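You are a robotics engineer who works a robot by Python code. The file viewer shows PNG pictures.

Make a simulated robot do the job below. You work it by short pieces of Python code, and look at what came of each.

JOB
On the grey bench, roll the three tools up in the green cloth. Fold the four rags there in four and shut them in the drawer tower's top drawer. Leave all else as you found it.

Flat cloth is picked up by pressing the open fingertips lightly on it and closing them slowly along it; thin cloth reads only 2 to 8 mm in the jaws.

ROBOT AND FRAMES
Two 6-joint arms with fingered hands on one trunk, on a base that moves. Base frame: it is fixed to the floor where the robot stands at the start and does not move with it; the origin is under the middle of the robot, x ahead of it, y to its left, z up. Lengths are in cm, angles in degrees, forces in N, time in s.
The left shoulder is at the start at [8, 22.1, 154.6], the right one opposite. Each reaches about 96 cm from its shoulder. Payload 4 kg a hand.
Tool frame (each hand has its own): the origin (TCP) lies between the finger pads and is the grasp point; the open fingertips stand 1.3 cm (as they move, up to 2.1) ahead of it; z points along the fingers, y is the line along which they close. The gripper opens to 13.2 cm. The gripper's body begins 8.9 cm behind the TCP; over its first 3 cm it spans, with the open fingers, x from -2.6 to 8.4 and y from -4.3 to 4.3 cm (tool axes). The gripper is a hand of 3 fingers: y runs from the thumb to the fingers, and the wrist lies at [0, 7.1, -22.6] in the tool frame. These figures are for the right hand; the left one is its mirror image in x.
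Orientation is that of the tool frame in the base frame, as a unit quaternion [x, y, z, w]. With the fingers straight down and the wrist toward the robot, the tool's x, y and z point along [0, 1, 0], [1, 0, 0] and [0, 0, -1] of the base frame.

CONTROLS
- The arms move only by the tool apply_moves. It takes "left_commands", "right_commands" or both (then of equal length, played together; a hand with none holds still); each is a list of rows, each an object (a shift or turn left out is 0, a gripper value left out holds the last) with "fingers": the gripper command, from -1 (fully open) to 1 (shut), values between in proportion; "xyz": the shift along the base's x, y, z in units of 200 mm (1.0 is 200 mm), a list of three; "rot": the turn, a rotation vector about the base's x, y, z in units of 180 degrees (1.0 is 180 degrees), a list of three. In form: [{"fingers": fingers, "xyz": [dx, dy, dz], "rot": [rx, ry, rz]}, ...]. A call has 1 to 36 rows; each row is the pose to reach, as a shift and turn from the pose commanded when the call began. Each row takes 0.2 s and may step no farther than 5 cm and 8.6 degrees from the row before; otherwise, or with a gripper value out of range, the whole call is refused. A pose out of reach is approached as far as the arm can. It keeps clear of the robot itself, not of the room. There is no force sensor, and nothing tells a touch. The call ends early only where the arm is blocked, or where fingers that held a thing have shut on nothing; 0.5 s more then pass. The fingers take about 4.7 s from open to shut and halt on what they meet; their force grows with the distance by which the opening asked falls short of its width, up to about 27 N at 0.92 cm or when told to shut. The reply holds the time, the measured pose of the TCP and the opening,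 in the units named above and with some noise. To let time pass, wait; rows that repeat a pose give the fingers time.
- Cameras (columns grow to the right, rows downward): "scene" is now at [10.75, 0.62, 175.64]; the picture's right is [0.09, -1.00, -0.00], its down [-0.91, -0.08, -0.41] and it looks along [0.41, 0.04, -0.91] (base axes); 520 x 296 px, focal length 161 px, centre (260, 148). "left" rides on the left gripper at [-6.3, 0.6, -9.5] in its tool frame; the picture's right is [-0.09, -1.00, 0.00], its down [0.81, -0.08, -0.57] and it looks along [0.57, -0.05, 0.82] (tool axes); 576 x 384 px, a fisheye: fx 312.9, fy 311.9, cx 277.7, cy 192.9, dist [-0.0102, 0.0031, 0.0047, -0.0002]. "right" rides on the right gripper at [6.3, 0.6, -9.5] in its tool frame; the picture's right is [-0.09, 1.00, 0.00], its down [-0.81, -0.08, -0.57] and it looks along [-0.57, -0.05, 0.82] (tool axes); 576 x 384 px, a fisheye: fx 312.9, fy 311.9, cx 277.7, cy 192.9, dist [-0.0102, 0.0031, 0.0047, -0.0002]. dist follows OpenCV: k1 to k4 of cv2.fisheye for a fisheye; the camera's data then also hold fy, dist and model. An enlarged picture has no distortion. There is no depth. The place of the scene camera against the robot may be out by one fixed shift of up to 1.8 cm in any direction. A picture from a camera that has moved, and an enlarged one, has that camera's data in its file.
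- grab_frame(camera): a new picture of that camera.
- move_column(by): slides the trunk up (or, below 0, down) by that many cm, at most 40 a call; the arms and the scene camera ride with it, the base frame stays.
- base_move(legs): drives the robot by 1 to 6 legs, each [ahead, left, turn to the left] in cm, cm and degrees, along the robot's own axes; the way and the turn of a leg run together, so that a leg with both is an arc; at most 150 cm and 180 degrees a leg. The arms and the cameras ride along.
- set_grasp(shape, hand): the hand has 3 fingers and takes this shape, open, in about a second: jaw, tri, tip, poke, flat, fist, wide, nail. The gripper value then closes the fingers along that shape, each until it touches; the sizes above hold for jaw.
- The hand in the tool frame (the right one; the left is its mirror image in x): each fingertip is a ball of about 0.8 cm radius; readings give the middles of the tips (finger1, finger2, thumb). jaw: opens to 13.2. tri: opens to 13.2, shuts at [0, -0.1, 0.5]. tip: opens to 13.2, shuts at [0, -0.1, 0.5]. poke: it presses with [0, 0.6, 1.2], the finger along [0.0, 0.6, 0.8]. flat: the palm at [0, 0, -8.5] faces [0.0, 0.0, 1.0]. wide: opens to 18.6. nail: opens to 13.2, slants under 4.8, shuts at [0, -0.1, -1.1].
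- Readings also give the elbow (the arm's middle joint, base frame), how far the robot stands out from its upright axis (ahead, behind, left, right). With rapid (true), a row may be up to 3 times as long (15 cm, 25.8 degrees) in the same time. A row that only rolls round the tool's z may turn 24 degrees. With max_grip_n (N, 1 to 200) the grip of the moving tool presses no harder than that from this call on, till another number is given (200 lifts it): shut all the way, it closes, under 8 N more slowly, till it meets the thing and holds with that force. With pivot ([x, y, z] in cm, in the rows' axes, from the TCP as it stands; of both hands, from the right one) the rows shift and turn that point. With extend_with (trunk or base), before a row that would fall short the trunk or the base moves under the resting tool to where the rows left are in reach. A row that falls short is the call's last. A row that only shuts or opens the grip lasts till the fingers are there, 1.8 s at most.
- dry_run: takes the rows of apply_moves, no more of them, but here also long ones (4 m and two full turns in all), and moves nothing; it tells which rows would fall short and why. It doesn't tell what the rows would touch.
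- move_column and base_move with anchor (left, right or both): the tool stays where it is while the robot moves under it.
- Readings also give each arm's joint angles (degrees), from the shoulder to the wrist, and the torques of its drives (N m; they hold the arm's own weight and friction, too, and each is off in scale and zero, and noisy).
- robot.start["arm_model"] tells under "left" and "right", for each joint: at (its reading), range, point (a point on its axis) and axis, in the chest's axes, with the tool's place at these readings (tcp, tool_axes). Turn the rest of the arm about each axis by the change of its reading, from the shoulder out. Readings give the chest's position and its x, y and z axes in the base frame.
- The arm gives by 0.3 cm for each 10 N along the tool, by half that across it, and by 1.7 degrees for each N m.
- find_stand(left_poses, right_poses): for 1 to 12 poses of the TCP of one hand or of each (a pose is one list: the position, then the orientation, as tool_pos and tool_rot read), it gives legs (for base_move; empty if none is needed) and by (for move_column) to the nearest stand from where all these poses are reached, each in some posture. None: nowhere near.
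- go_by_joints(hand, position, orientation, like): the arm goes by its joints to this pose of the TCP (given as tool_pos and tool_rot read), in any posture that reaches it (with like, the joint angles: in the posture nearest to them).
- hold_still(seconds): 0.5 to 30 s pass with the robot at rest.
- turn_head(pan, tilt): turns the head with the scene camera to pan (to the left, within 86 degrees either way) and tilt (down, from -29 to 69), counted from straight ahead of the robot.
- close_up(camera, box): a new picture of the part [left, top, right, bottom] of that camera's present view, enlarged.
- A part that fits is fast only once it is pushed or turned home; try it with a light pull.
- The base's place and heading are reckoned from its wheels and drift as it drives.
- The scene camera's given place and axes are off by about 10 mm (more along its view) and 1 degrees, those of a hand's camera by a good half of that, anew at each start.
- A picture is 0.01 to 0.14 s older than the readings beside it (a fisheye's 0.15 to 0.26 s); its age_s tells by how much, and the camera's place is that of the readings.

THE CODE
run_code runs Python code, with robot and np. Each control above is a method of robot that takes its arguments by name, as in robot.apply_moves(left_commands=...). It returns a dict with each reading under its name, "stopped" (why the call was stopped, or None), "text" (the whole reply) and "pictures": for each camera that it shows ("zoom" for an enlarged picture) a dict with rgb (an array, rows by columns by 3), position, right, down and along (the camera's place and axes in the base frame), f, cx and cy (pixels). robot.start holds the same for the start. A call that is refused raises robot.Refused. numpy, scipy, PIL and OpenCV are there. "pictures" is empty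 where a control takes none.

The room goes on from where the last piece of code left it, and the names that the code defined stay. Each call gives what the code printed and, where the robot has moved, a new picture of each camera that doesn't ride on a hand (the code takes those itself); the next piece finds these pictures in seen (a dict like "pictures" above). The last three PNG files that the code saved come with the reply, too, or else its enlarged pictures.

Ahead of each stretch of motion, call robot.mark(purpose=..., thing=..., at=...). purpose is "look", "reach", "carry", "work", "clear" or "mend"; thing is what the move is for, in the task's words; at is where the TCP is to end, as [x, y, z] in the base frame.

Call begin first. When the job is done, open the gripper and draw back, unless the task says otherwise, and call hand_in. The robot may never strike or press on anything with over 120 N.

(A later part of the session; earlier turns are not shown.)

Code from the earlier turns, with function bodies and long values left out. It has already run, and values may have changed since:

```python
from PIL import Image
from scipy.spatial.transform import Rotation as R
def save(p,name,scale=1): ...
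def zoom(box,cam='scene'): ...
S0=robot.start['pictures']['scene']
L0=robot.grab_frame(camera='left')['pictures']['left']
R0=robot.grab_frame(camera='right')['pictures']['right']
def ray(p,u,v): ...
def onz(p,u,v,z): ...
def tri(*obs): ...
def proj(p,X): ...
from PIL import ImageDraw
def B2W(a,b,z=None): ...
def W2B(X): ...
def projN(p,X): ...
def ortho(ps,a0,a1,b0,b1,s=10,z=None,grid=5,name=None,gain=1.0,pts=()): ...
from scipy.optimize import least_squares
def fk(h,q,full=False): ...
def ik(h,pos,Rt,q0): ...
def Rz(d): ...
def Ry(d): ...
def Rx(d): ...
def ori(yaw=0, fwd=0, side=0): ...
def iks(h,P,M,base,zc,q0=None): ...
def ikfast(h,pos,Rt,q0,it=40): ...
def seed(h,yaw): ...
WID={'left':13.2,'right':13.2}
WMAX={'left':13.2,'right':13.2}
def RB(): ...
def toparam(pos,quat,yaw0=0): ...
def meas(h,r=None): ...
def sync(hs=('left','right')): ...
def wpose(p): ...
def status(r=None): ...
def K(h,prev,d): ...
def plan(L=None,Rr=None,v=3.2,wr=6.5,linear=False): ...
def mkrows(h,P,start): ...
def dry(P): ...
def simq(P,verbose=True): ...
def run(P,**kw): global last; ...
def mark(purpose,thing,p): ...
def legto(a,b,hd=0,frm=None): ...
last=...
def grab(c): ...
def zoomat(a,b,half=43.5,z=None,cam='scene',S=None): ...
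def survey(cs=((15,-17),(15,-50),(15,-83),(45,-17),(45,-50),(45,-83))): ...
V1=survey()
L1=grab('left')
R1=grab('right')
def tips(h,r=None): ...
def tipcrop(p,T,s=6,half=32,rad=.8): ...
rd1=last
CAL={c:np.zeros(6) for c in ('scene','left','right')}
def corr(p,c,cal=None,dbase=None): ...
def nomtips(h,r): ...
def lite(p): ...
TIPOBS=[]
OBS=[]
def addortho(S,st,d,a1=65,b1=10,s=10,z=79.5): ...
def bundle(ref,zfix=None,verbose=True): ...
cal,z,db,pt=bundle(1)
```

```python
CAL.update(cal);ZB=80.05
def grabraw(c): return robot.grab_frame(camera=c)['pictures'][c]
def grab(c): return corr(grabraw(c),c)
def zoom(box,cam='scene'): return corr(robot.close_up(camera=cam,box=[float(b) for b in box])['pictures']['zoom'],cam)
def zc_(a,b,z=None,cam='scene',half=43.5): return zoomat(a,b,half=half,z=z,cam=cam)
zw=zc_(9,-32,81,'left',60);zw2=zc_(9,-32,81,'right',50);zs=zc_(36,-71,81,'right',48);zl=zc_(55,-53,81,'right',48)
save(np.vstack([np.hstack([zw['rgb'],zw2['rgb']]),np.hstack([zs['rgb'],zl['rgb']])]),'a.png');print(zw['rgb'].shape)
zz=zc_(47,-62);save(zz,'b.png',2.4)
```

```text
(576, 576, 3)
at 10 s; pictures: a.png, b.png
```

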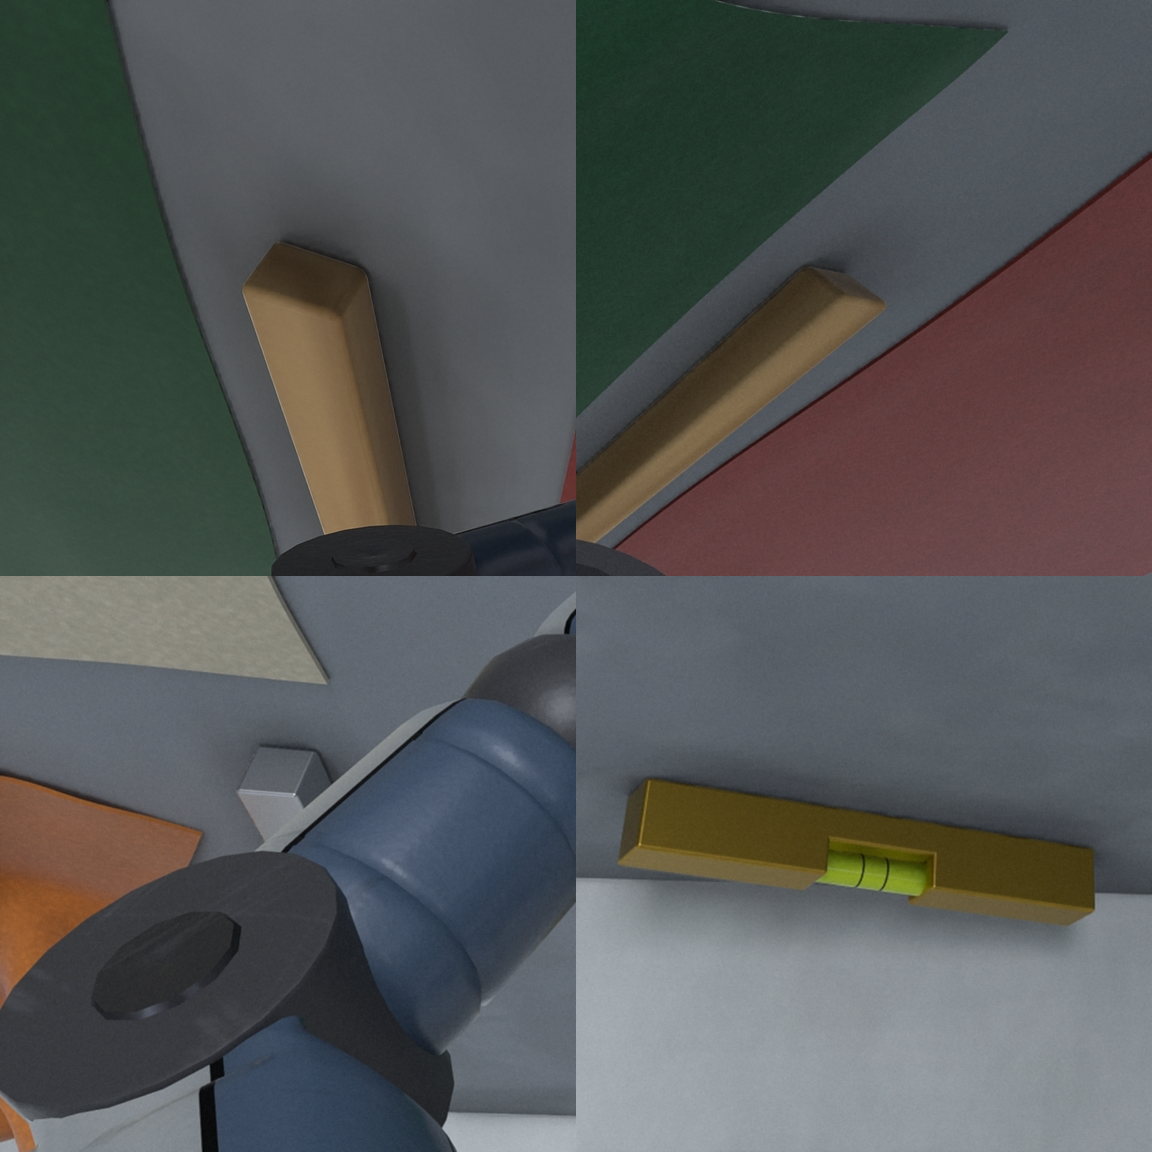

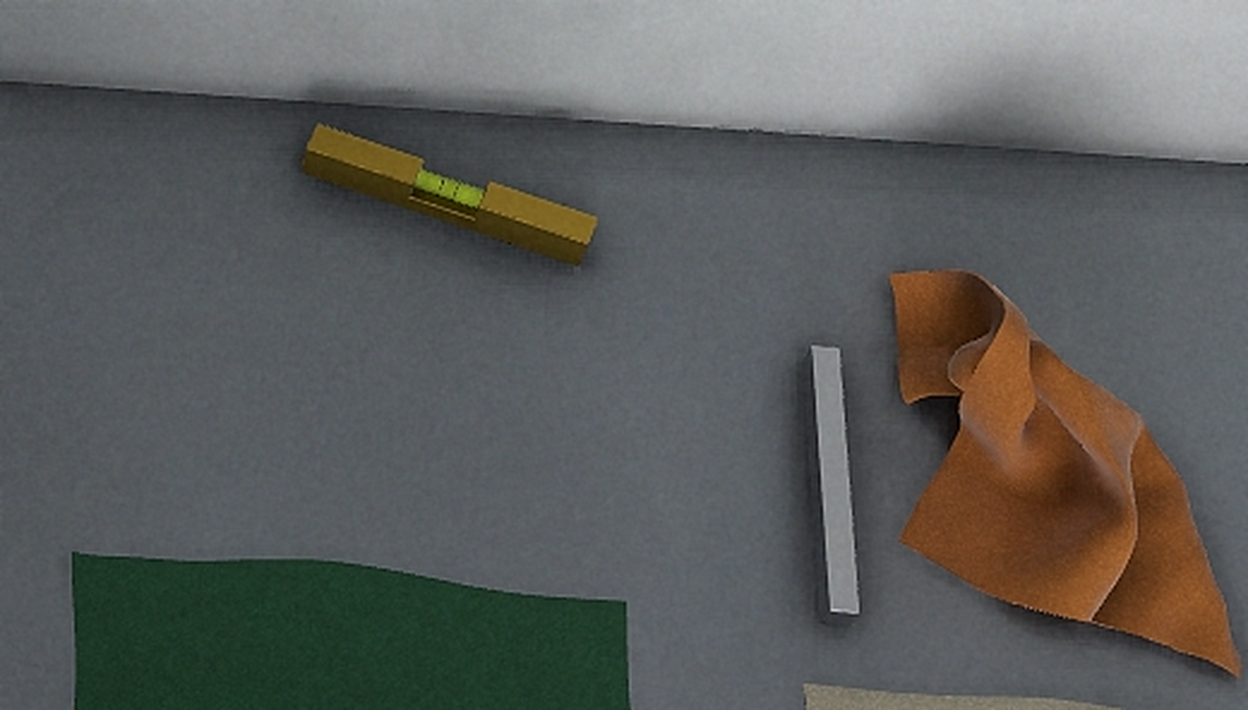

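```python
def zoom(box,cam='scene'):
    raw=grabraw(cam);c=corr(raw,cam);zp=robot.close_up(camera=cam,box=[float(b) for b in box])['pictures']['zoom']
    A0=np.array([raw['right'],raw['down'],raw['along']]).T;A1=np.array([c['right'],c['down'],c['along']]).T;Q=A1@np.linalg.inv(A0)
    q=dict(zp);q.update(position=np.array(zp['position'])+c['position']-np.array(raw['position']),right=Q@zp['right'],down=Q@zp['down'],along=Q@zp['along']);return q
zw=zc_(9,-32,81,'left',60);zs=zc_(36,-71,81,'right',48);zl=zc_(55,-53,81,'right',48)
def pb(p,u,v,z=None): return W2B(onz(p,u,v,ZB if z is None else z))
def height(p,bot,top):
    X=onz(p,*bot,ZB);o,d=ray(p,*top);t=(X[:2]-o[:2])@d[:2]/(d[:2]@d[:2]);return (o+t*d)[2]-ZB
print('wood',pb(zw,277,240),pb(zw,369,270),height(zw,(277,240),(242,289)),height(zw,(369,270),(345,316)))
print('steel',pb(zs,258,746-576),pb(zs,319,750-576),height(zs,(258,746-576),(238,791-576)))
print('level',pb(zl,648-576,779-576),pb(zl,1094-576,848-576),height(zl,(648-576,779-576),(641-576,846-576)))
for nm,z,pp in [('level top',82.3,[(318,124),(598,217),(588,241),(307,150)]),('level bot',80.05,[(302,171),(579,266)]),('steel top',81.8,[(812,346),(840,347),(860,613),(830,611)])]:
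    print(nm,[pb(zz,u/2.4,v/2.4,z) for u,v in pp])
```

```text
wood [  8.34 -33.31  80.05] [  8.32 -31.76  80.05] 1.5239873117737233 1.3828975320305545
steel [ 32.65 -72.07  80.05] [ 32.61 -70.64  80.05] 1.314930148579279
level [ 52.82 -60.04  80.05] [ 57.6  -45.77  80.05] 1.901935408502922
level top [array([ 58.38, -46.25,  82.3 ]), array([ 53.68, -60.36,  82.3 ]), array([ 52.14, -59.82,  82.3 ]), array([ 56.65, -45.72,  82.3 ])]
level bot [array([ 57.15, -45.79,  80.05]), array([ 52.31, -59.95,  80.05])]
steel top [array([ 47.1 , -70.69,  81.8 ]), array([ 47.16, -72.06,  81.8 ]), array([ 32.25, -71.82,  81.8 ]), array([ 32.23, -70.44,  81.8 ])]
at 10 s; pictures: 045_zoom.png, 048_zoom.png, 051_zoom.png
```

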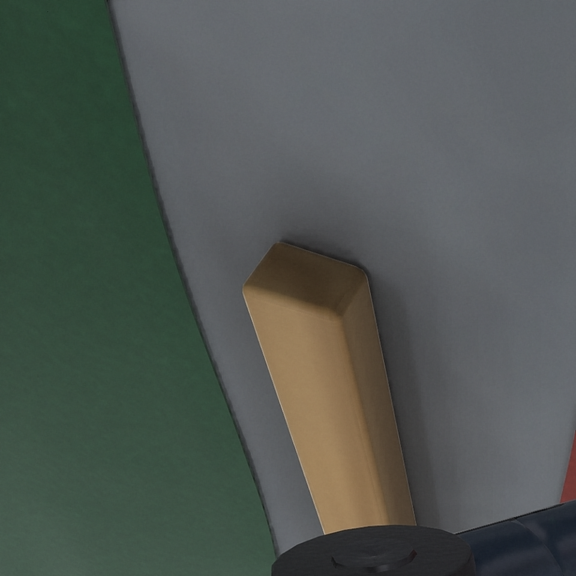

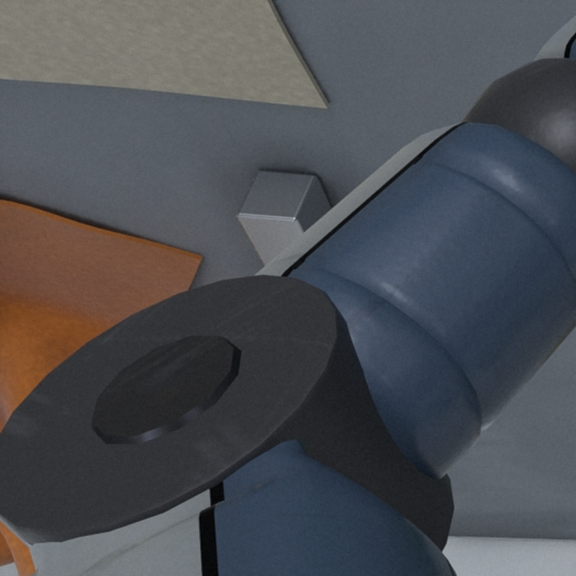

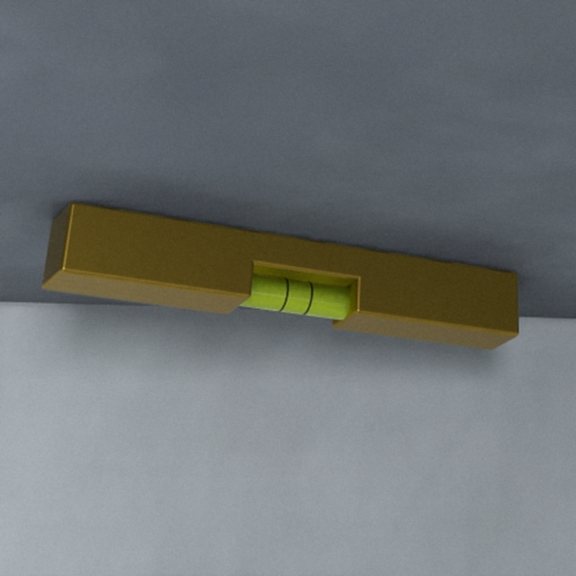

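```python
mark('reach','the three tools',[25,-70,90])
lg=legto(-17,-48.5);print(lg)
last=robot.base_move(legs=[lg]);sync();status()
V2=survey(((15,-30),(15,-60),(45,-55),(40,-80),(45,-17)));L2=grab('left');R2=grab('right')
_=ortho(V2,-10,65,-110,10,s=10,name='a.png',gain=1.4)
save(L2,'b.png',2);save(R2,'c.png',2)
```

```text
[15.520122507794492, -15.385228659687709, 0.40000000000000213]
left at [ 19.03 -37.28  90.   -71.03  23.5    8.02] cmd [ 19.03 -37.28  90.   -71.03  23.5    8.02] w 6.0 q [-45, -12, 98, -39, -111, -24]
right at [ 26.93 -70.31  89.97 108.12  14.13   4.92] cmd [ 26.93 -70.31  89.97 108.12  14.13   4.92] w 6.03 q [-10, -14, 101, -40, -72, -84]
t 12.4 base [-17.02 -48.14] 0.0 chest z 154.59 stopped None
at 12 s; pictures: scene, a.png, b.png, c.png
```

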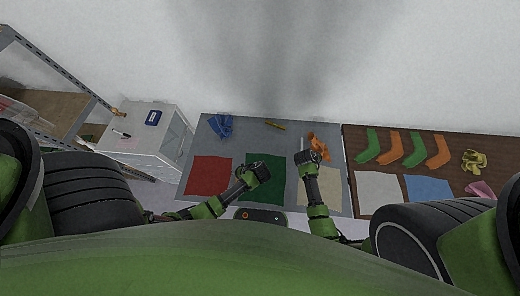

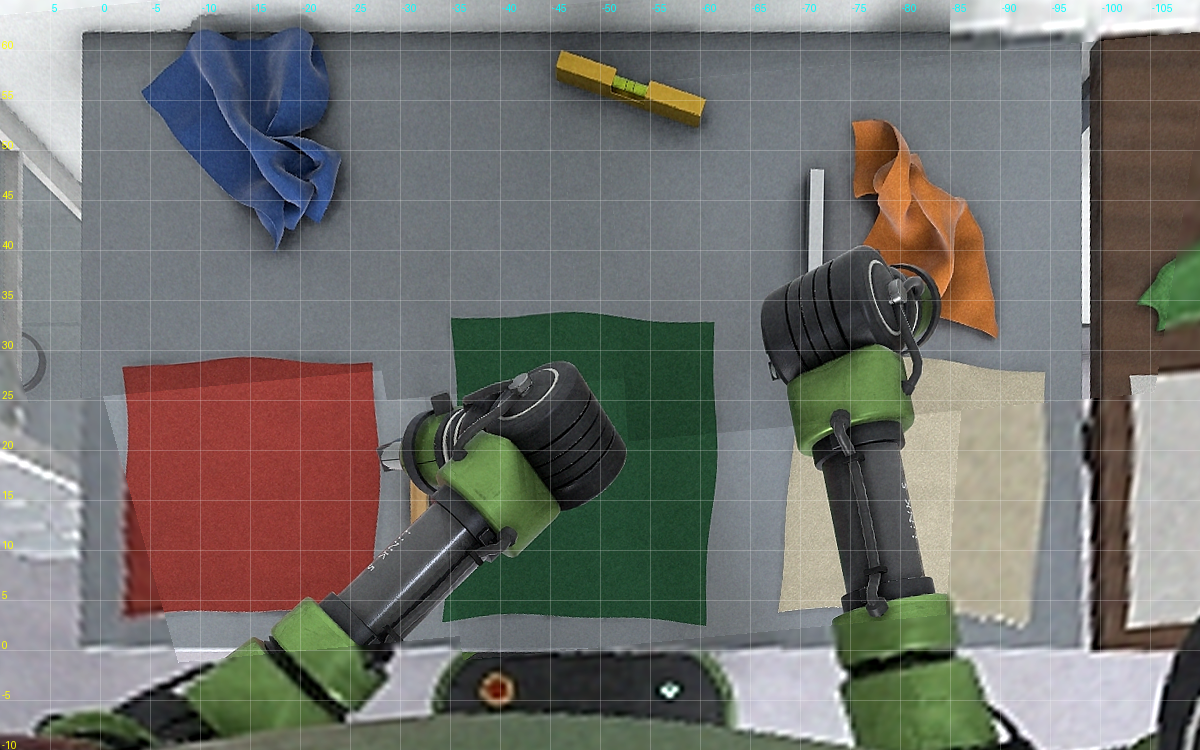

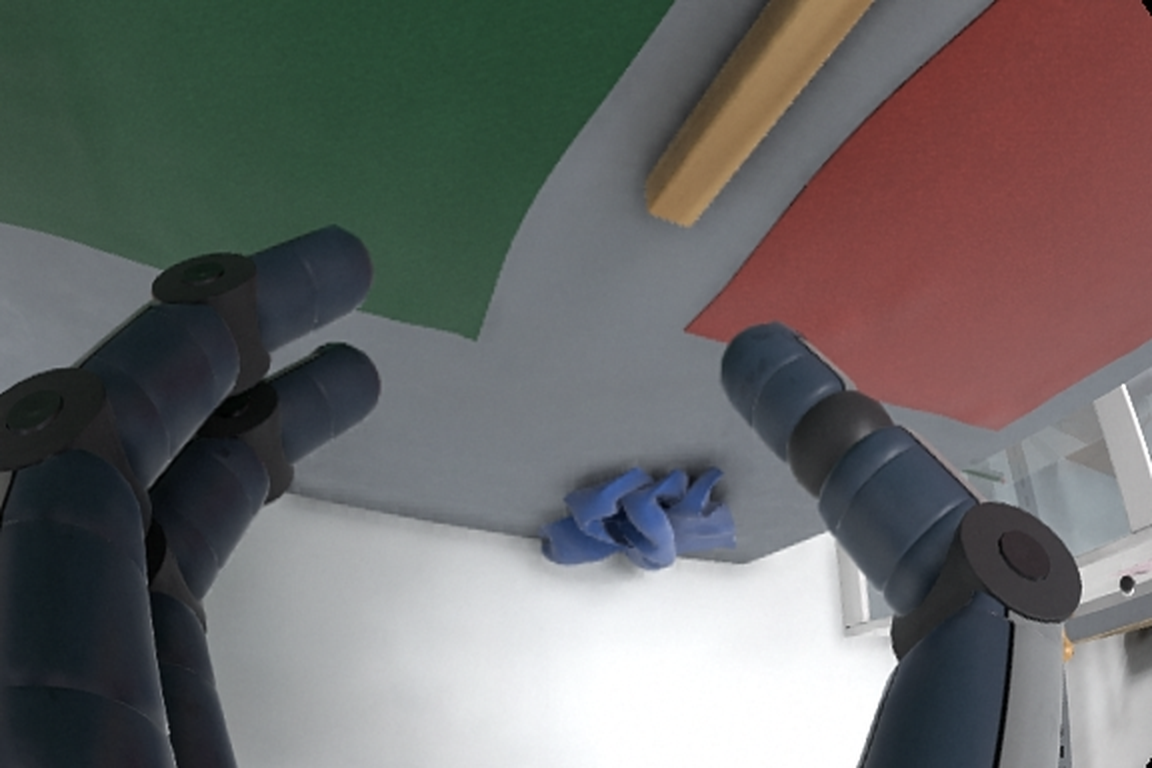

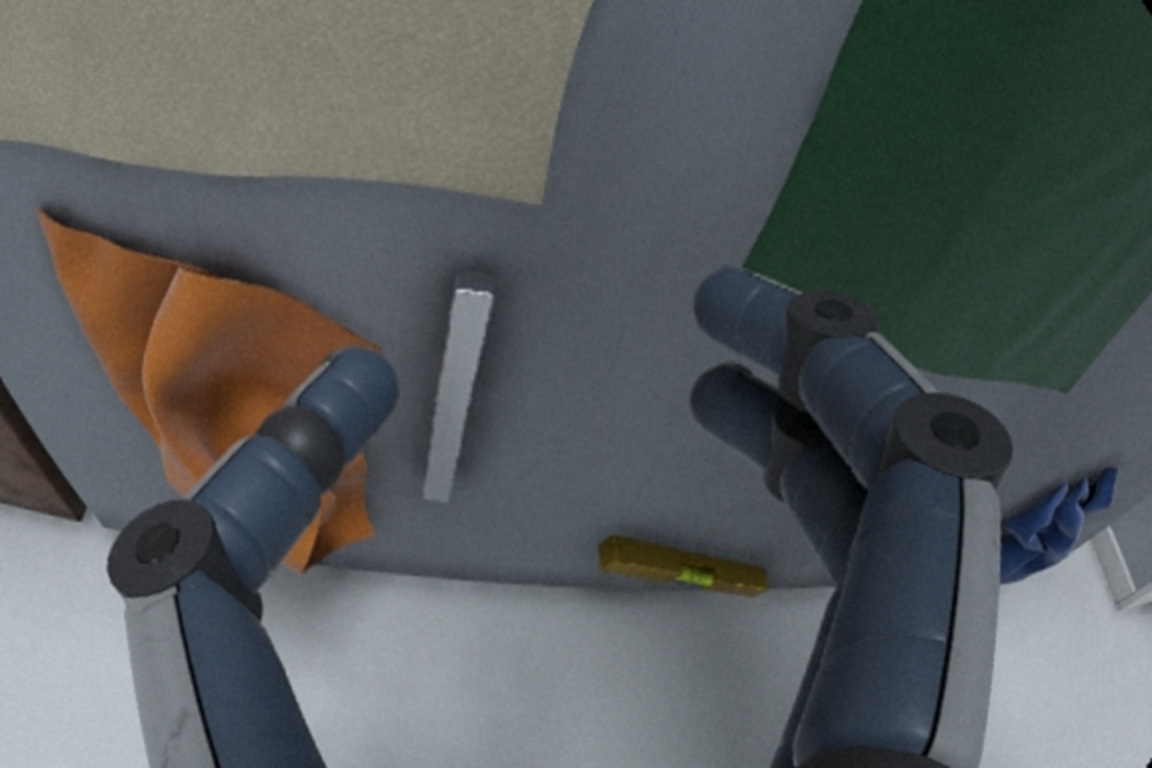

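```python
def addobs(cam,st,d,sc=2,sg=1.0):
    raw=lite(grabraw(cam))
    for k,(u,v) in d.items(): OBS.append((cam,raw,st,k,np.array([u,v])/sc,sg))
def addortho2(st,d,a1=65,b1=10,s=10):
    raw=lite(grabraw('scene'));c=corr(raw,'scene')
    for k,(x,y) in d.items(): OBS.append(('scene',raw,st,k,proj(c,B2W(a1-y/s,b1-x/s,ZB)),.25))
addortho2(2,dict(rFL=(122,367),rFR=(373,362),gFL=(451,318),gFR=(714,322),gNL=(442,621),gNR=(706,625),bFR=(1046,373),bNL=(778,612),BL=(82,32)))
addobs('left',2,dict(gFL=(478,341),rFR=(684,330),rFL=(999,430),BL=(746,563)))
addobs('right',2,dict(bFL=(543,205),gFL=(1069,392)))
cal,z,db,pt=bundle(2);CAL.update(cal)
L2=grab('left');R2=grab('right')
print('wood far top',pb(L2,648/2,210/2,81.55),pb(L2,692/2,227/2,81.55),'near',pb(L2,815/2,0,81.55),pb(L2,872/2,0,81.55))
print('steel',[pb(R2,u/2,v/2,81.45) for u,v in [(455,289),(493,293),(449,501),(423,499)]])
print('level',[pb(R2,u/2,v/2,80.05) for u,v in [(613,536),(766,569)]])
```

```text
cost 14.32370877526687 n 142 max 1.832566703285707 z 80.1811514363781 +- 0.1202949950808385
{'scene': array([ 1.22,  0.87, -0.51,  0.62, -0.43, -0.38]), 'left': array([ 0.13,  0.04,  1.27, -0.26, -0.18,  0.01]), 'right': array([ 0.01, -0.16, -0.83, -0.1 ,  0.48,  0.23])}
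{0: array([ 0.12,  2.51, -0.62]), 1: array([ 0.35,  0.34, -0.2 ])}
{'BL': array([61.71,  1.38]), 'bFL': array([ 29.17, -69.63]), 'bFR': array([ 27.73, -94.44]), 'bNL': array([  3.98, -67.93]), 'bNR': array([  2.56, -92.92]), 'gFL': array([ 33.23, -35.4 ]), 'gFR': array([ 32.73, -61.58]), 'gNL': array([  3.02, -34.58]), 'gNR': array([  2.6 , -60.74]), 'rFL': array([28.31, -2.65]), 'rFR': array([ 28.78, -27.68]), 'rNL': array([ 3.28, -2.87]), 'rNR': array([  3.6 , -27.63])}
wood far top [ 22.27 -33.12  81.55] [ 22.3  -31.52  81.55] near [ 14.01 -32.96  81.55] [ 13.18 -31.75  81.55]
steel [array([ 32.45, -72.11,  81.45]), array([ 32.41, -70.77,  81.45]), array([ 47.34, -71.02,  81.45]), array([ 47.41, -72.42,  81.45])]
level [array([ 52.83, -60.07,  80.05]), array([ 57.87, -45.64,  80.05])]
at 12 s; pictures: none, as the robot has not moved
```

```python
ZB=80.15
def go(L=None,Rr=None,v=3.2,wr=6.5,linear=False,check=True,show=True,**kw):
    P=plan(L,Rr,v,wr,linear)
    if check:
        t=dry(P)['text']
        if 'fall short' in t: print(t);simq(P);raise Exception('not reachable')
    ok=run(P,**kw)
    if show: status()
    if not ok: raise Exception('stopped')
Lk=[dict(p=[15.5,-32.5,85.5,-90,5,0],w=4),dict(p=[15.25,-32.4,81.6,-90,0,0],v=1.5)]
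Rk=[dict(p=[39.2,-71.5,85.5,89,5,0],w=4),dict(p=[39.9,-71.6,81.65,89,3,0],v=1.5)]
P=plan(Lk,Rk);simq(P);print(dry(P)['text'])
```

```text
left rows 8 ik err 0.00 min [ -41.  -17.   86.  -39. -108.  -58.] max [-29. -12. 100. -34. -95. -34.] end [-29. -12.  86. -34. -95. -58.]
right rows 8 ik err 0.01 min [ -9.  -6.  41. -42. -82. -83.] max [ -7.  24.  93. -40. -74. -66.] end [ -7.  24.  41. -42. -74. -66.]
every row is in reach
left fingertips at the last pose, as now bent (base frame): [[70.7, -81.4, 81.1], [73.0, -80.7, 81.1], [69.5, -73.7, 81.2]]
right fingertips at the last pose, as now bent (base frame): [[103.9, -104.0, 81.2], [106.2, -103.3, 81.3], [107.2, -111.0, 81.4]]
at 12 s; pictures: scene
```

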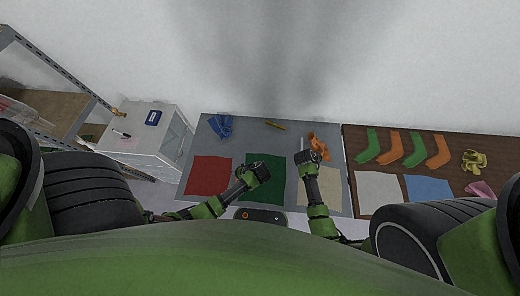

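```python
mark('reach','the tools (wood and steel bar)',[39.9,-71.6,81.7])
Lk=[dict(p=[15.5,-32.5,85.5,-90,5,0],w=3.6),dict(p=[15.25,-32.3,81.7,-90,0,0],v=1.3,w=3.2)]
Rk=[dict(p=[39.2,-71.5,85.5,89,5,0],w=3.6),dict(p=[39.9,-71.6,81.7,89,2,0],v=1.3,w=3.2)]
go(Lk,Rk)
def hands(n='a.png',hs=('left','right'),g=1.3):
    global PL,PR
    PL=grab('left');PR=grab('right')
    ims=[np.clip({'left':PL,'right':PR}[h]['rgb'].astype(float)*g,0,255) for h in hs]
    save(np.hstack(ims),n,1.3 if len(hs)>1 else 2)
hands();print(last['left_fingertips'],last['right_fingertips'])
```

```text
left at [ 15.13 -32.22  81.73 -90.11   0.34  -0.05] cmd [ 15.25 -32.3   81.7  -90.    -0.     0.  ] w 3.28 q [-29, -13, 87, -34, -95, -58]
right at [ 39.74 -71.48  81.77  88.96   2.15  -0.35] cmd [ 39.9 -71.6  81.7  89.    2.    0. ] w 3.19 q [-7, 24, 42, -42, -75, -67]
t 14.5 base [-17.03 -48.13] 0.0 chest z 154.6 stopped None
[[-1.23, 2.4, 0.55], [1.26, 2.46, 0.53], [0.03, -2.45, 0.38]] [[1.21, 2.47, 0.57], [-1.14, 2.36, 0.49], [0.02, -2.53, 0.36]]
at 15 s; pictures: scene, a.png
```

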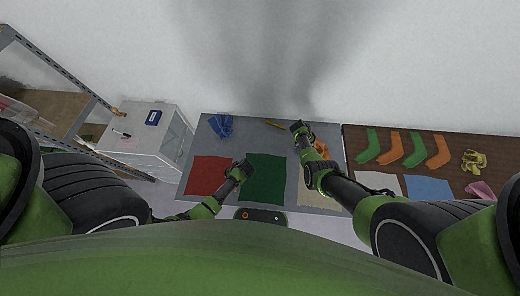

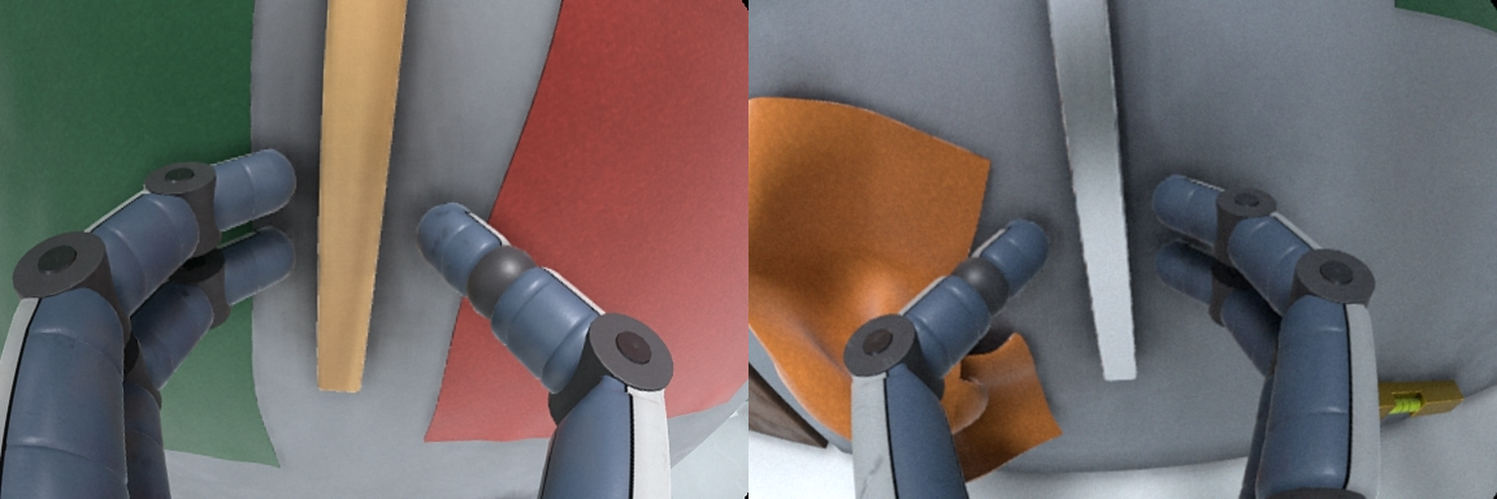

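```python
addobs('left',2,dict(gFL=(280,467),rFR=(424,441)),sc=1.3)
cal,z,db,pt=bundle(2);CAL.update(cal)
def grip(hs,w,n=1,**kw):
    global last
    last=robot.apply_moves(**{h+'_commands':[{'fingers':float(np.clip(1-2*w/WMAX[h],-1,1))}]*n for h in hs},**kw)
    for h in hs: WID[h]=w
    print([(h,last[h+'_grip_width'],last[h+'_fingertips']) for h in hs],last['stopped'])
go([dict(z=81.5)],[dict(z=81.55)],show=False)
grip(('left','right'),0,max_grip_n=14)
status();hands()
```

```text
cost 15.860169515086447 n 146 max 1.730670245903596 z 80.11266325507479 +- 0.10283008405145269
{'scene': array([ 1.21,  0.86, -0.73,  0.61, -0.46, -0.44]), 'left': array([ 0.12,  0.05,  1.22, -0.21, -0.05, -0.05]), 'right': array([ 0.  , -0.16, -0.83, -0.05,  0.5 ,  0.18])}
{0: array([-0.09,  2.7 , -0.62]), 1: array([ 0.27,  0.33, -0.19])}
{'BL': array([61.72,  1.61]), 'bFL': array([ 29.2 , -69.64]), 'bFR': array([ 27.77, -94.52]), 'bNL': array([  3.93, -67.97]), 'bNR': array([  2.53, -93.03]), 'gFL': array([ 33.21, -35.36]), 'gFR': array([ 32.75, -61.56]), 'gNL': array([  2.92, -34.52]), 'gNR': array([  2.53, -60.77]), 'rFL': array([28.25, -2.49]), 'rFR': array([ 28.73, -27.54]), 'rNL': array([ 3.15, -2.73]), 'rNR': array([  3.54, -27.62])}
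[('left', 1.46, [[-1.22, 1.48, 0.41], [1.21, 1.52, 0.52], [0.02, -1.29, 0.33]]), ('right', 1.06, [[1.18, 1.36, 0.43], [-1.18, 1.37, 0.5], [0.06, -1.17, 0.31]])] None
left at [ 15.09 -32.23  81.51 -90.11   0.34  -0.05] cmd [ 15.25 -32.3   81.5  -90.    -0.     0.  ] w 1.46 q [-29, -13, 87, -34, -95, -57]
right at [ 39.81 -71.49  81.58  88.96   2.15  -0.35] cmd [ 39.9  -71.6   81.55  89.     2.     0.  ] w 1.06 q [-7, 24, 41, -42, -75, -66]
t 17.5 base [-17.04 -48.13] 0.0 chest z 154.59 stopped None
at 18 s; pictures: scene, a.png
```

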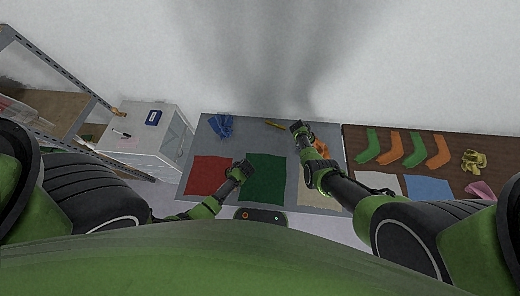

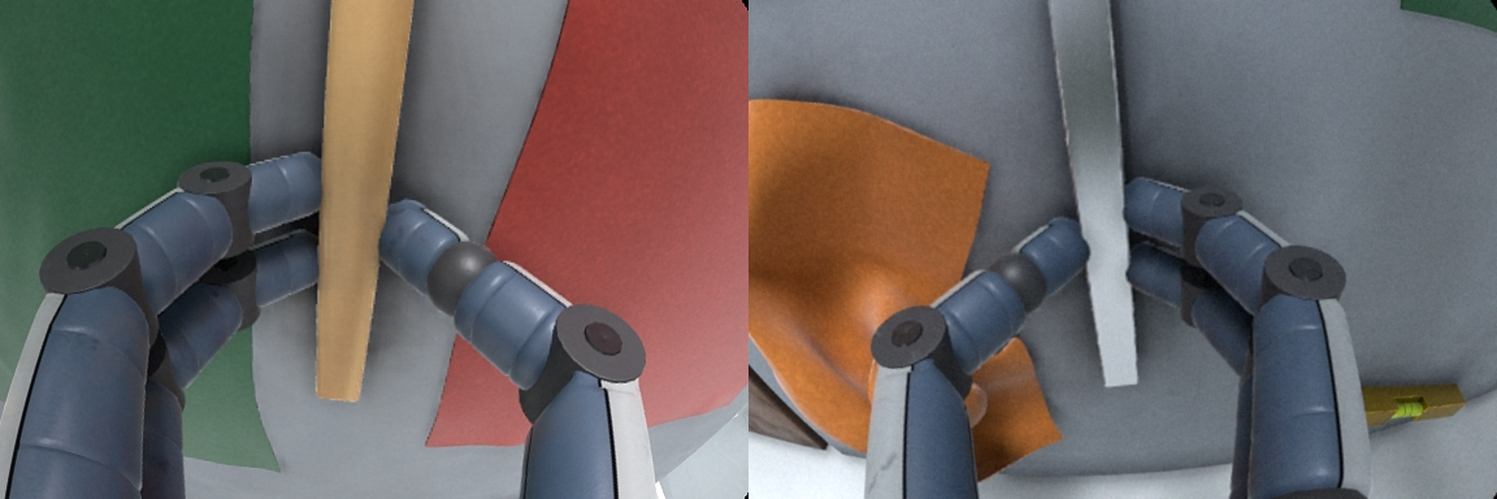

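```python
ZB=80.1
mark('carry','the steel tool',[14.8,-48,81.75])
Lk=[dict(p=[15,-30.5,85,-98,3,0],v=2),dict(p=[13.5,-24,86,-178,3,0]),dict(p=[13.3,-24.5,86,-181,3,0],v=1.2)]
Rk=[dict(p=[37.5,-70,86,95,3,0],v=2),dict(p=[15.5,-48.5,84.5,176,2,0]),dict(p=[14.8,-48,81.78,179,0,-2],v=1.0)]
P=plan(Lk,Rk);simq(P)
go(Lk,Rk);hands()
```

```text
left rows 19 ik err 11.88 min [ -28.  -33.   91.  -43.  -95. -172.] max [  7. -15. 108.   9. -31. -60.] end [   7.  -33.  108.    9.  -32. -172.]
right rows 19 ik err 0.01 min [ -54.  -13.   51.  -42.  -82. -109.] max [ -7.  20.  92. -40. -57. -71.] end [ -54.  -11.   86.  -40.  -57. -109.]
left hand would fall short: row 15, 16, 17, 18, 19 (row 15: joint 6 at its end (1 is at the shoulder); short by 0.3 cm and 3.0 degrees; another posture of the arm reaches the last pose; with extend_with the robot looks for a place from which the rows are in reach)
left fingertips at the last pose, as now bent (base frame): [[64.7, -69.7, 85.5], [65.4, -72.0, 85.5], [67.7, -70.1, 85.8]]
right fingertips at the last pose, as now bent (base frame): [[74.0, -94.0, 81.4], [73.3, -91.7, 81.3], [76.2, -92.1, 81.6]]
left rows 19 ik err 11.88 min [ -28.  -33.   91.  -43.  -95. -172.] max [  7. -15. 108.   9. -31. -60.] end [   7.  -33.  108.    9.  -32. -172.]
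right rows 19 ik err 0.01 min [ -54.  -13.   51.  -42.  -82. -109.] max [ -7.  20.  92. -40. -57. -71.] end [ -54.  -11.   86.  -40.  -57. -109.]
Traceback (most recent call last):
  File "code25", line 6, in <module>
    go(Lk,Rk);hands()
    ~~^^^^^^^
  File "code22", line 6, in go
    if 'fall short' in t: print(t);simq(P);raise Exception('not reachable')
                                           ^^^^^^^^^^^^^^^^^^^^^^^^^^^^^^^^
Exception: not reachable
at 18 s; pictures: scene
```

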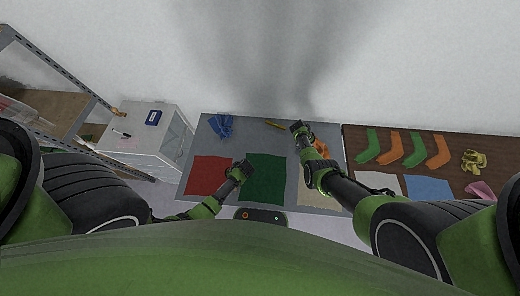

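```python
Lk=[dict(p=[15,-30.5,85,-98,3,0],v=2),dict(p=[13.5,-24,86,-140,3,0]),dict(p=[13.3,-24.5,86,-143,3,0],v=1.2)]
go(Lk,Rk);hands()
```

```text
left at [  13.2   -24.4    86.03 -143.03    2.95   -0.4 ] cmd [  13.3  -24.5   86.  -143.     3.     0. ] w 1.32 q [-9, -32, 107, -38, -49, -114]
right at [ 14.73 -47.86  81.87 179.07   0.07  -2.06] cmd [ 14.8  -48.    81.78 179.     0.    -2.  ] w 0.98 q [-54, -11, 86, -40, -58, -109]
t 22.8 base [-17.04 -48.13] 0.0 chest z 154.6 stopped None
at 23 s; pictures: scene, a.png
```

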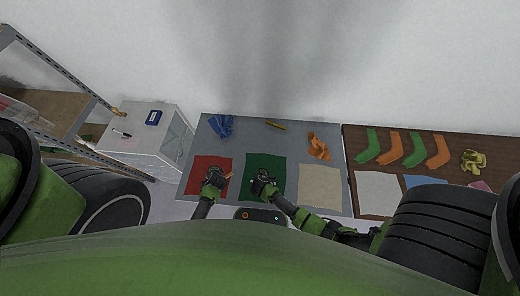

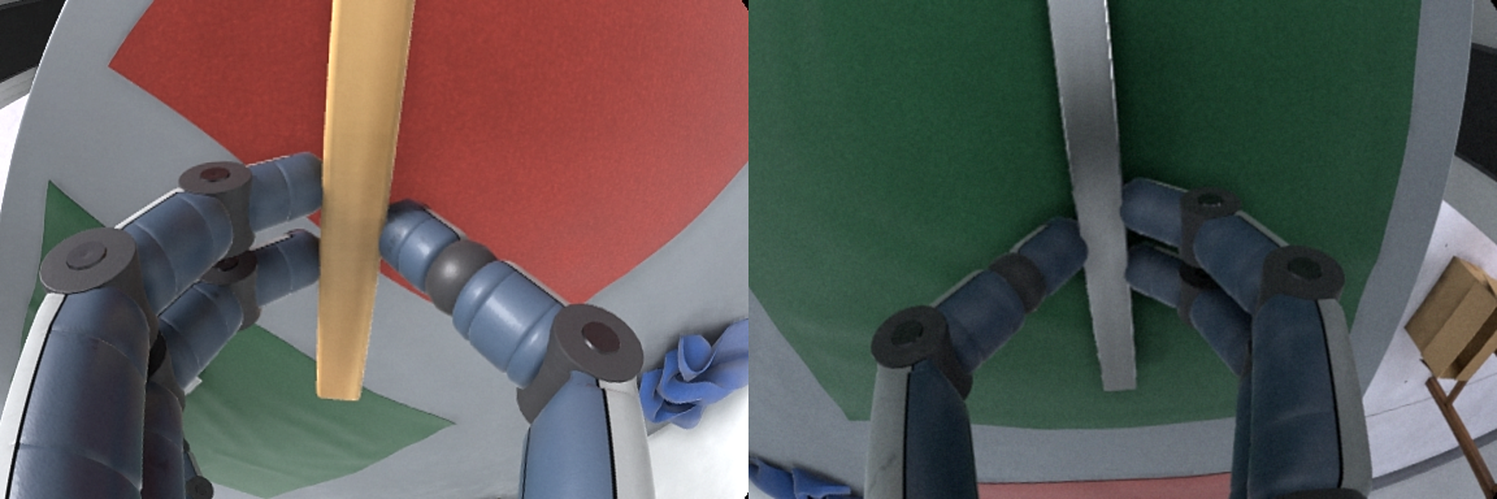

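```python
mark('clear','the steel tool',[40,-56,92])
grip(('right',),2.8)
go([dict(),dict(b=-27,yaw=-147)],[dict(da=1,z=86,v=2),dict(p=[40,-57,92,165,10,0],w=3.6)],show=False)
mark('carry','the wooden tool',[12.85,-48,82.4])
go([dict(p=[12.4,-46.5,84.5,-178,17,0]),dict(p=[12.85,-48,82.45,-181,20,0],v=1.0)])
hands()
```

```text
[('right', 2.87, [[1.15, 2.19, 0.54], [-1.22, 2.19, 0.52], [-0.01, -2.26, 0.43]])] None
left at [  12.81  -47.91   82.46 -181.07   19.91   -0.31] cmd [  12.85  -48.     82.45 -181.     20.      0.  ] w 1.32 q [-71, -17, 85, -66, -63, -79]
right at [ 40.02 -56.88  92.09 164.66  10.28  -0.16] cmd [ 40. -57.  92. 165.  10.  -0.] w 3.61 q [-22, 5, 84, -35, -50, -129]
t 29.9 base [-17.04 -48.13] 0.0 chest z 154.6 stopped None
at 30 s; pictures: scene, a.png
```

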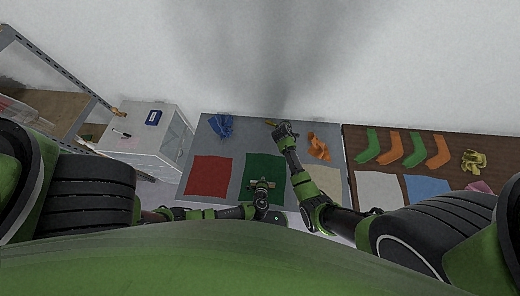

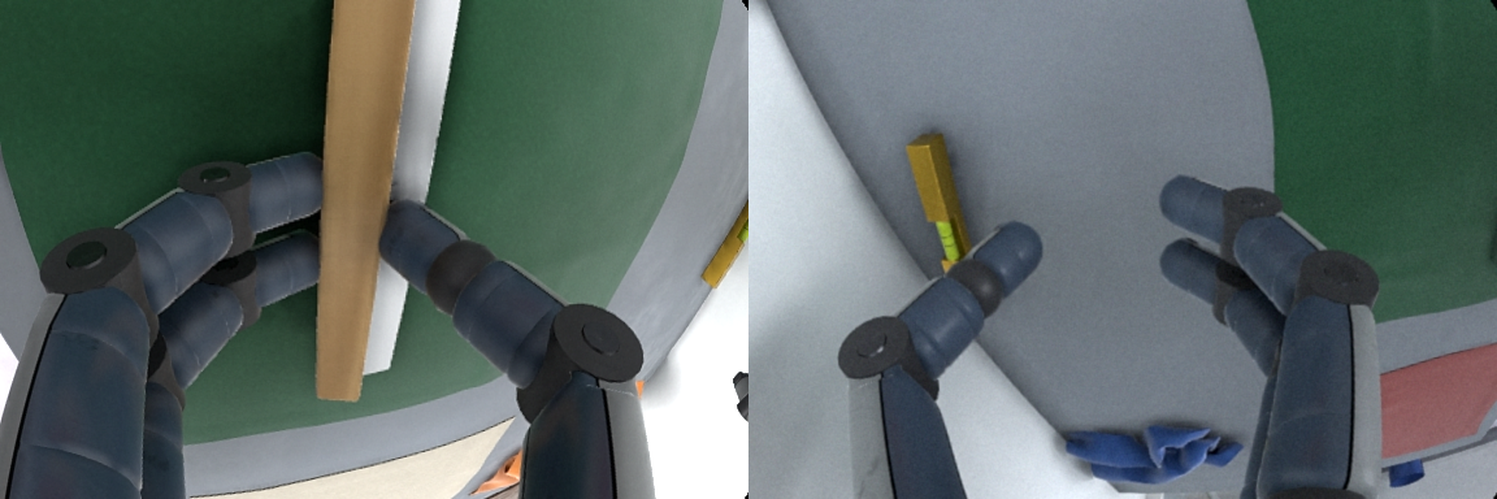

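```python
mark('clear','the wooden tool',[8,-28,88])
grip(('left',),2.4)
go([dict(da=-.8,z=85.5,v=2),dict(p=[8,-28,88,-160,5,0],w=4)])
mark('reach','the spirit level',[55,-56,81.7])
last=robot.move_column(by=-11.5,anchor='both');print(last['stopped']);sync();status()
hands();PR=grab('right')
zl=zc_(55,-56,81,'right',70);save(zl,'b.png',1.5)
V=survey(((15,-48),));_=ortho(V,0,35,-68,-28,s=25,name='c.png',gain=1.4,z=81.6,grid=2)
```

```text
[('left', 2.42, [[-1.2, 2.0, 0.56], [1.24, 1.98, 0.45], [0.05, -2.09, 0.4]])] None
left at [   7.93  -27.97   88.05 -160.13    5.11   -0.3 ] cmd [   8.  -28.   88. -160.    5.    0.] w 3.95 q [-27, -42, 114, -44, -46, -108]
right at [ 40.   -56.89  92.1  164.67  10.22  -0.06] cmd [ 40. -57.  92. 165.  10.  -0.] w 3.61 q [-22, 5, 84, -35, -50, -129]
t 33.9 base [-17.04 -48.13] 0.0 chest z 154.6 stopped None
None
left at [   7.96  -27.91   88.13 -160.13    5.27   -0.3 ] cmd [   7.96  -27.91   88.13 -160.13    5.27   -0.3 ] w 3.96 q [-27, -47, 135, -36, -58, -121]
right at [ 40.   -56.8   92.19 164.83  10.28  -0.15] cmd [ 40.   -56.8   92.19 164.83  10.28  -0.15] w 3.61 q [-22, 6, 102, -28, -66, -140]
t 36.1 base [-17.04 -48.13] 0.0 chest z 143.37 stopped None
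at 36 s; pictures: scene, a.png, b.png, c.png
```

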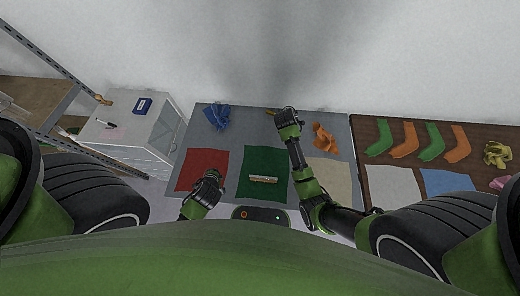

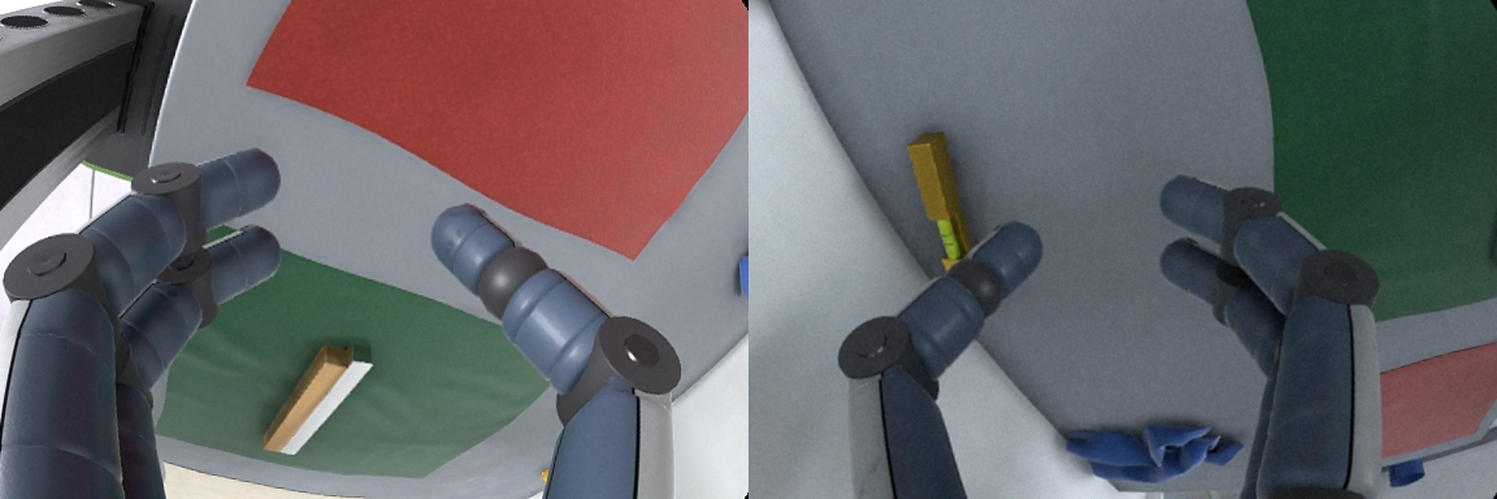

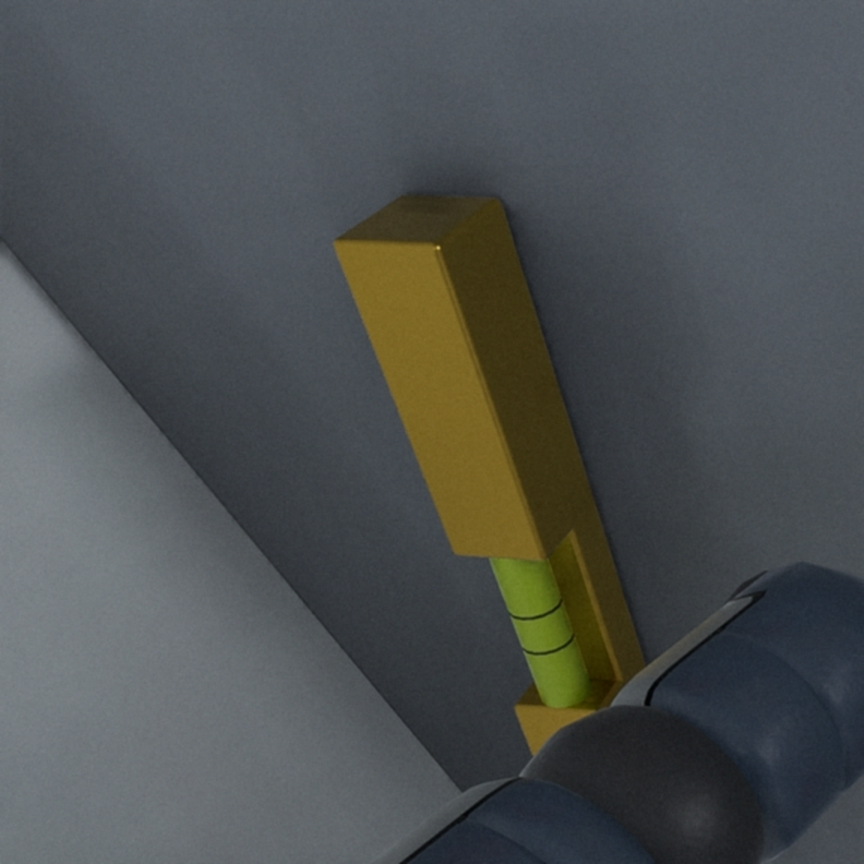

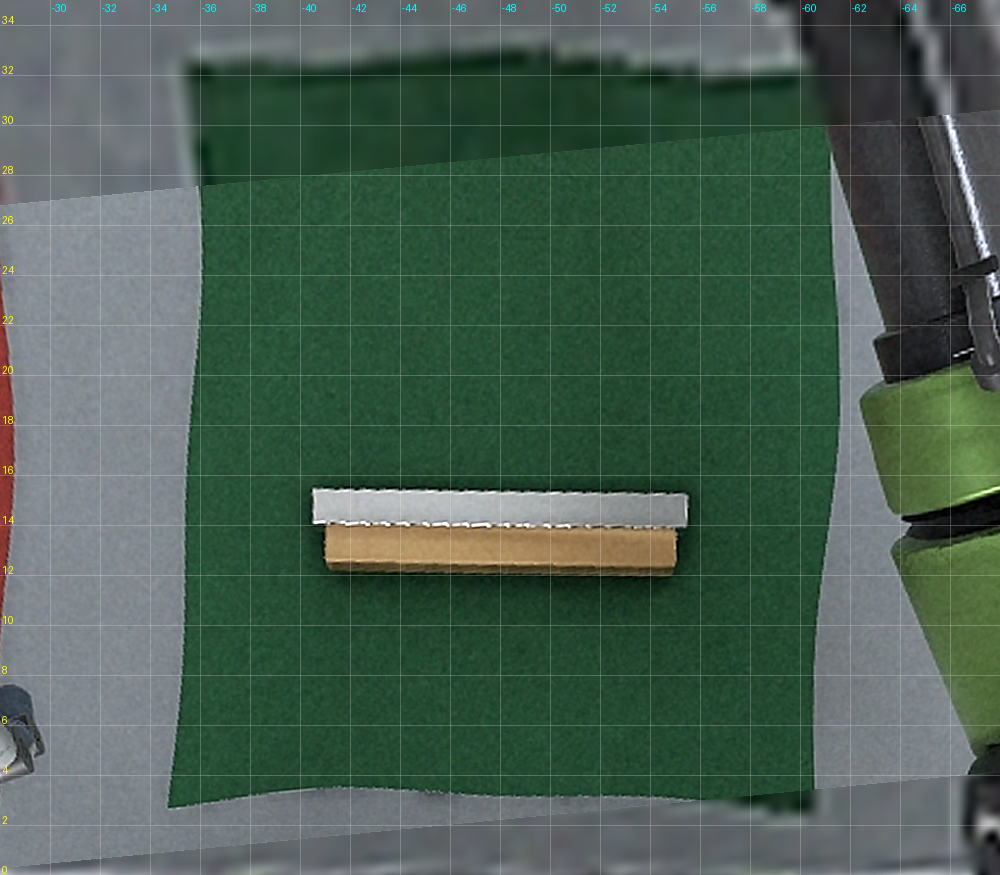

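```python
f=1/1.5
print(pb(zl,408*f,194*f),pb(zl,500*f,198*f),height(zl,(500*f,198*f),(440*f,247*f)),height(zl,(408*f,194*f),(334*f,241*f)))
T=[pb(zl,u*f,v*f,82.05) for u,v in [(334,241),(440,247),(455,554),(545,560),(514,706)]];print(T)
e0=(T[0]+T[1])/2;e1=(T[2]+T[3])/2;d=(e1-e0)/np.linalg.norm(e1-e0);print(e0,d,np.degrees(np.arctan2(-d[0],d[1])),np.linalg.norm(e1-e0))
yawl=180-18.6;d=np.array([np.sin(np.radians(18.6)),np.cos(np.radians(18.6)),0]);g=e0+d*3.7;print(g)
Rk=[dict(p=[g[0]-1.5,g[1],86,yawl,5,0]),dict(p=[g[0],g[1],81.7,yawl,0,0],v=1.3,w=3.4)]
go(None,Rk);hands(hs=('right',))
```

```text
[ 53.99 -60.35  80.1 ] [ 52.45 -59.81  80.1 ] 1.8924961832057932 2.017220650717533
[array([ 54.05, -60.37,  82.05]), array([ 52.4 , -59.76,  82.05]), array([ 55.95, -54.91,  82.05]), array([ 54.31, -54.36,  82.05]), array([ 57.09, -51.59,  82.05])]
[ 53.22 -60.07  82.05] [0.33 0.94 0.  ] -19.3251420474445 5.752457476467856
[ 54.4  -56.56  82.05]
left at [   7.97  -27.85   88.03 -160.13    5.27   -0.3 ] cmd [   7.96  -27.91   88.13 -160.13    5.27   -0.3 ] w 3.96 q [-27, -47, 135, -36, -59, -121]
right at [ 54.3  -56.62  81.61 161.51  -0.41  -0.21] cmd [ 54.4  -56.56  81.7  161.4    0.     0.  ] w 3.46 q [-16, 39, 37, -30, -46, -130]
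t 39.1 base [-17.04 -48.13] 0.0 chest z 143.08 stopped None
at 39 s; pictures: scene, a.png
```

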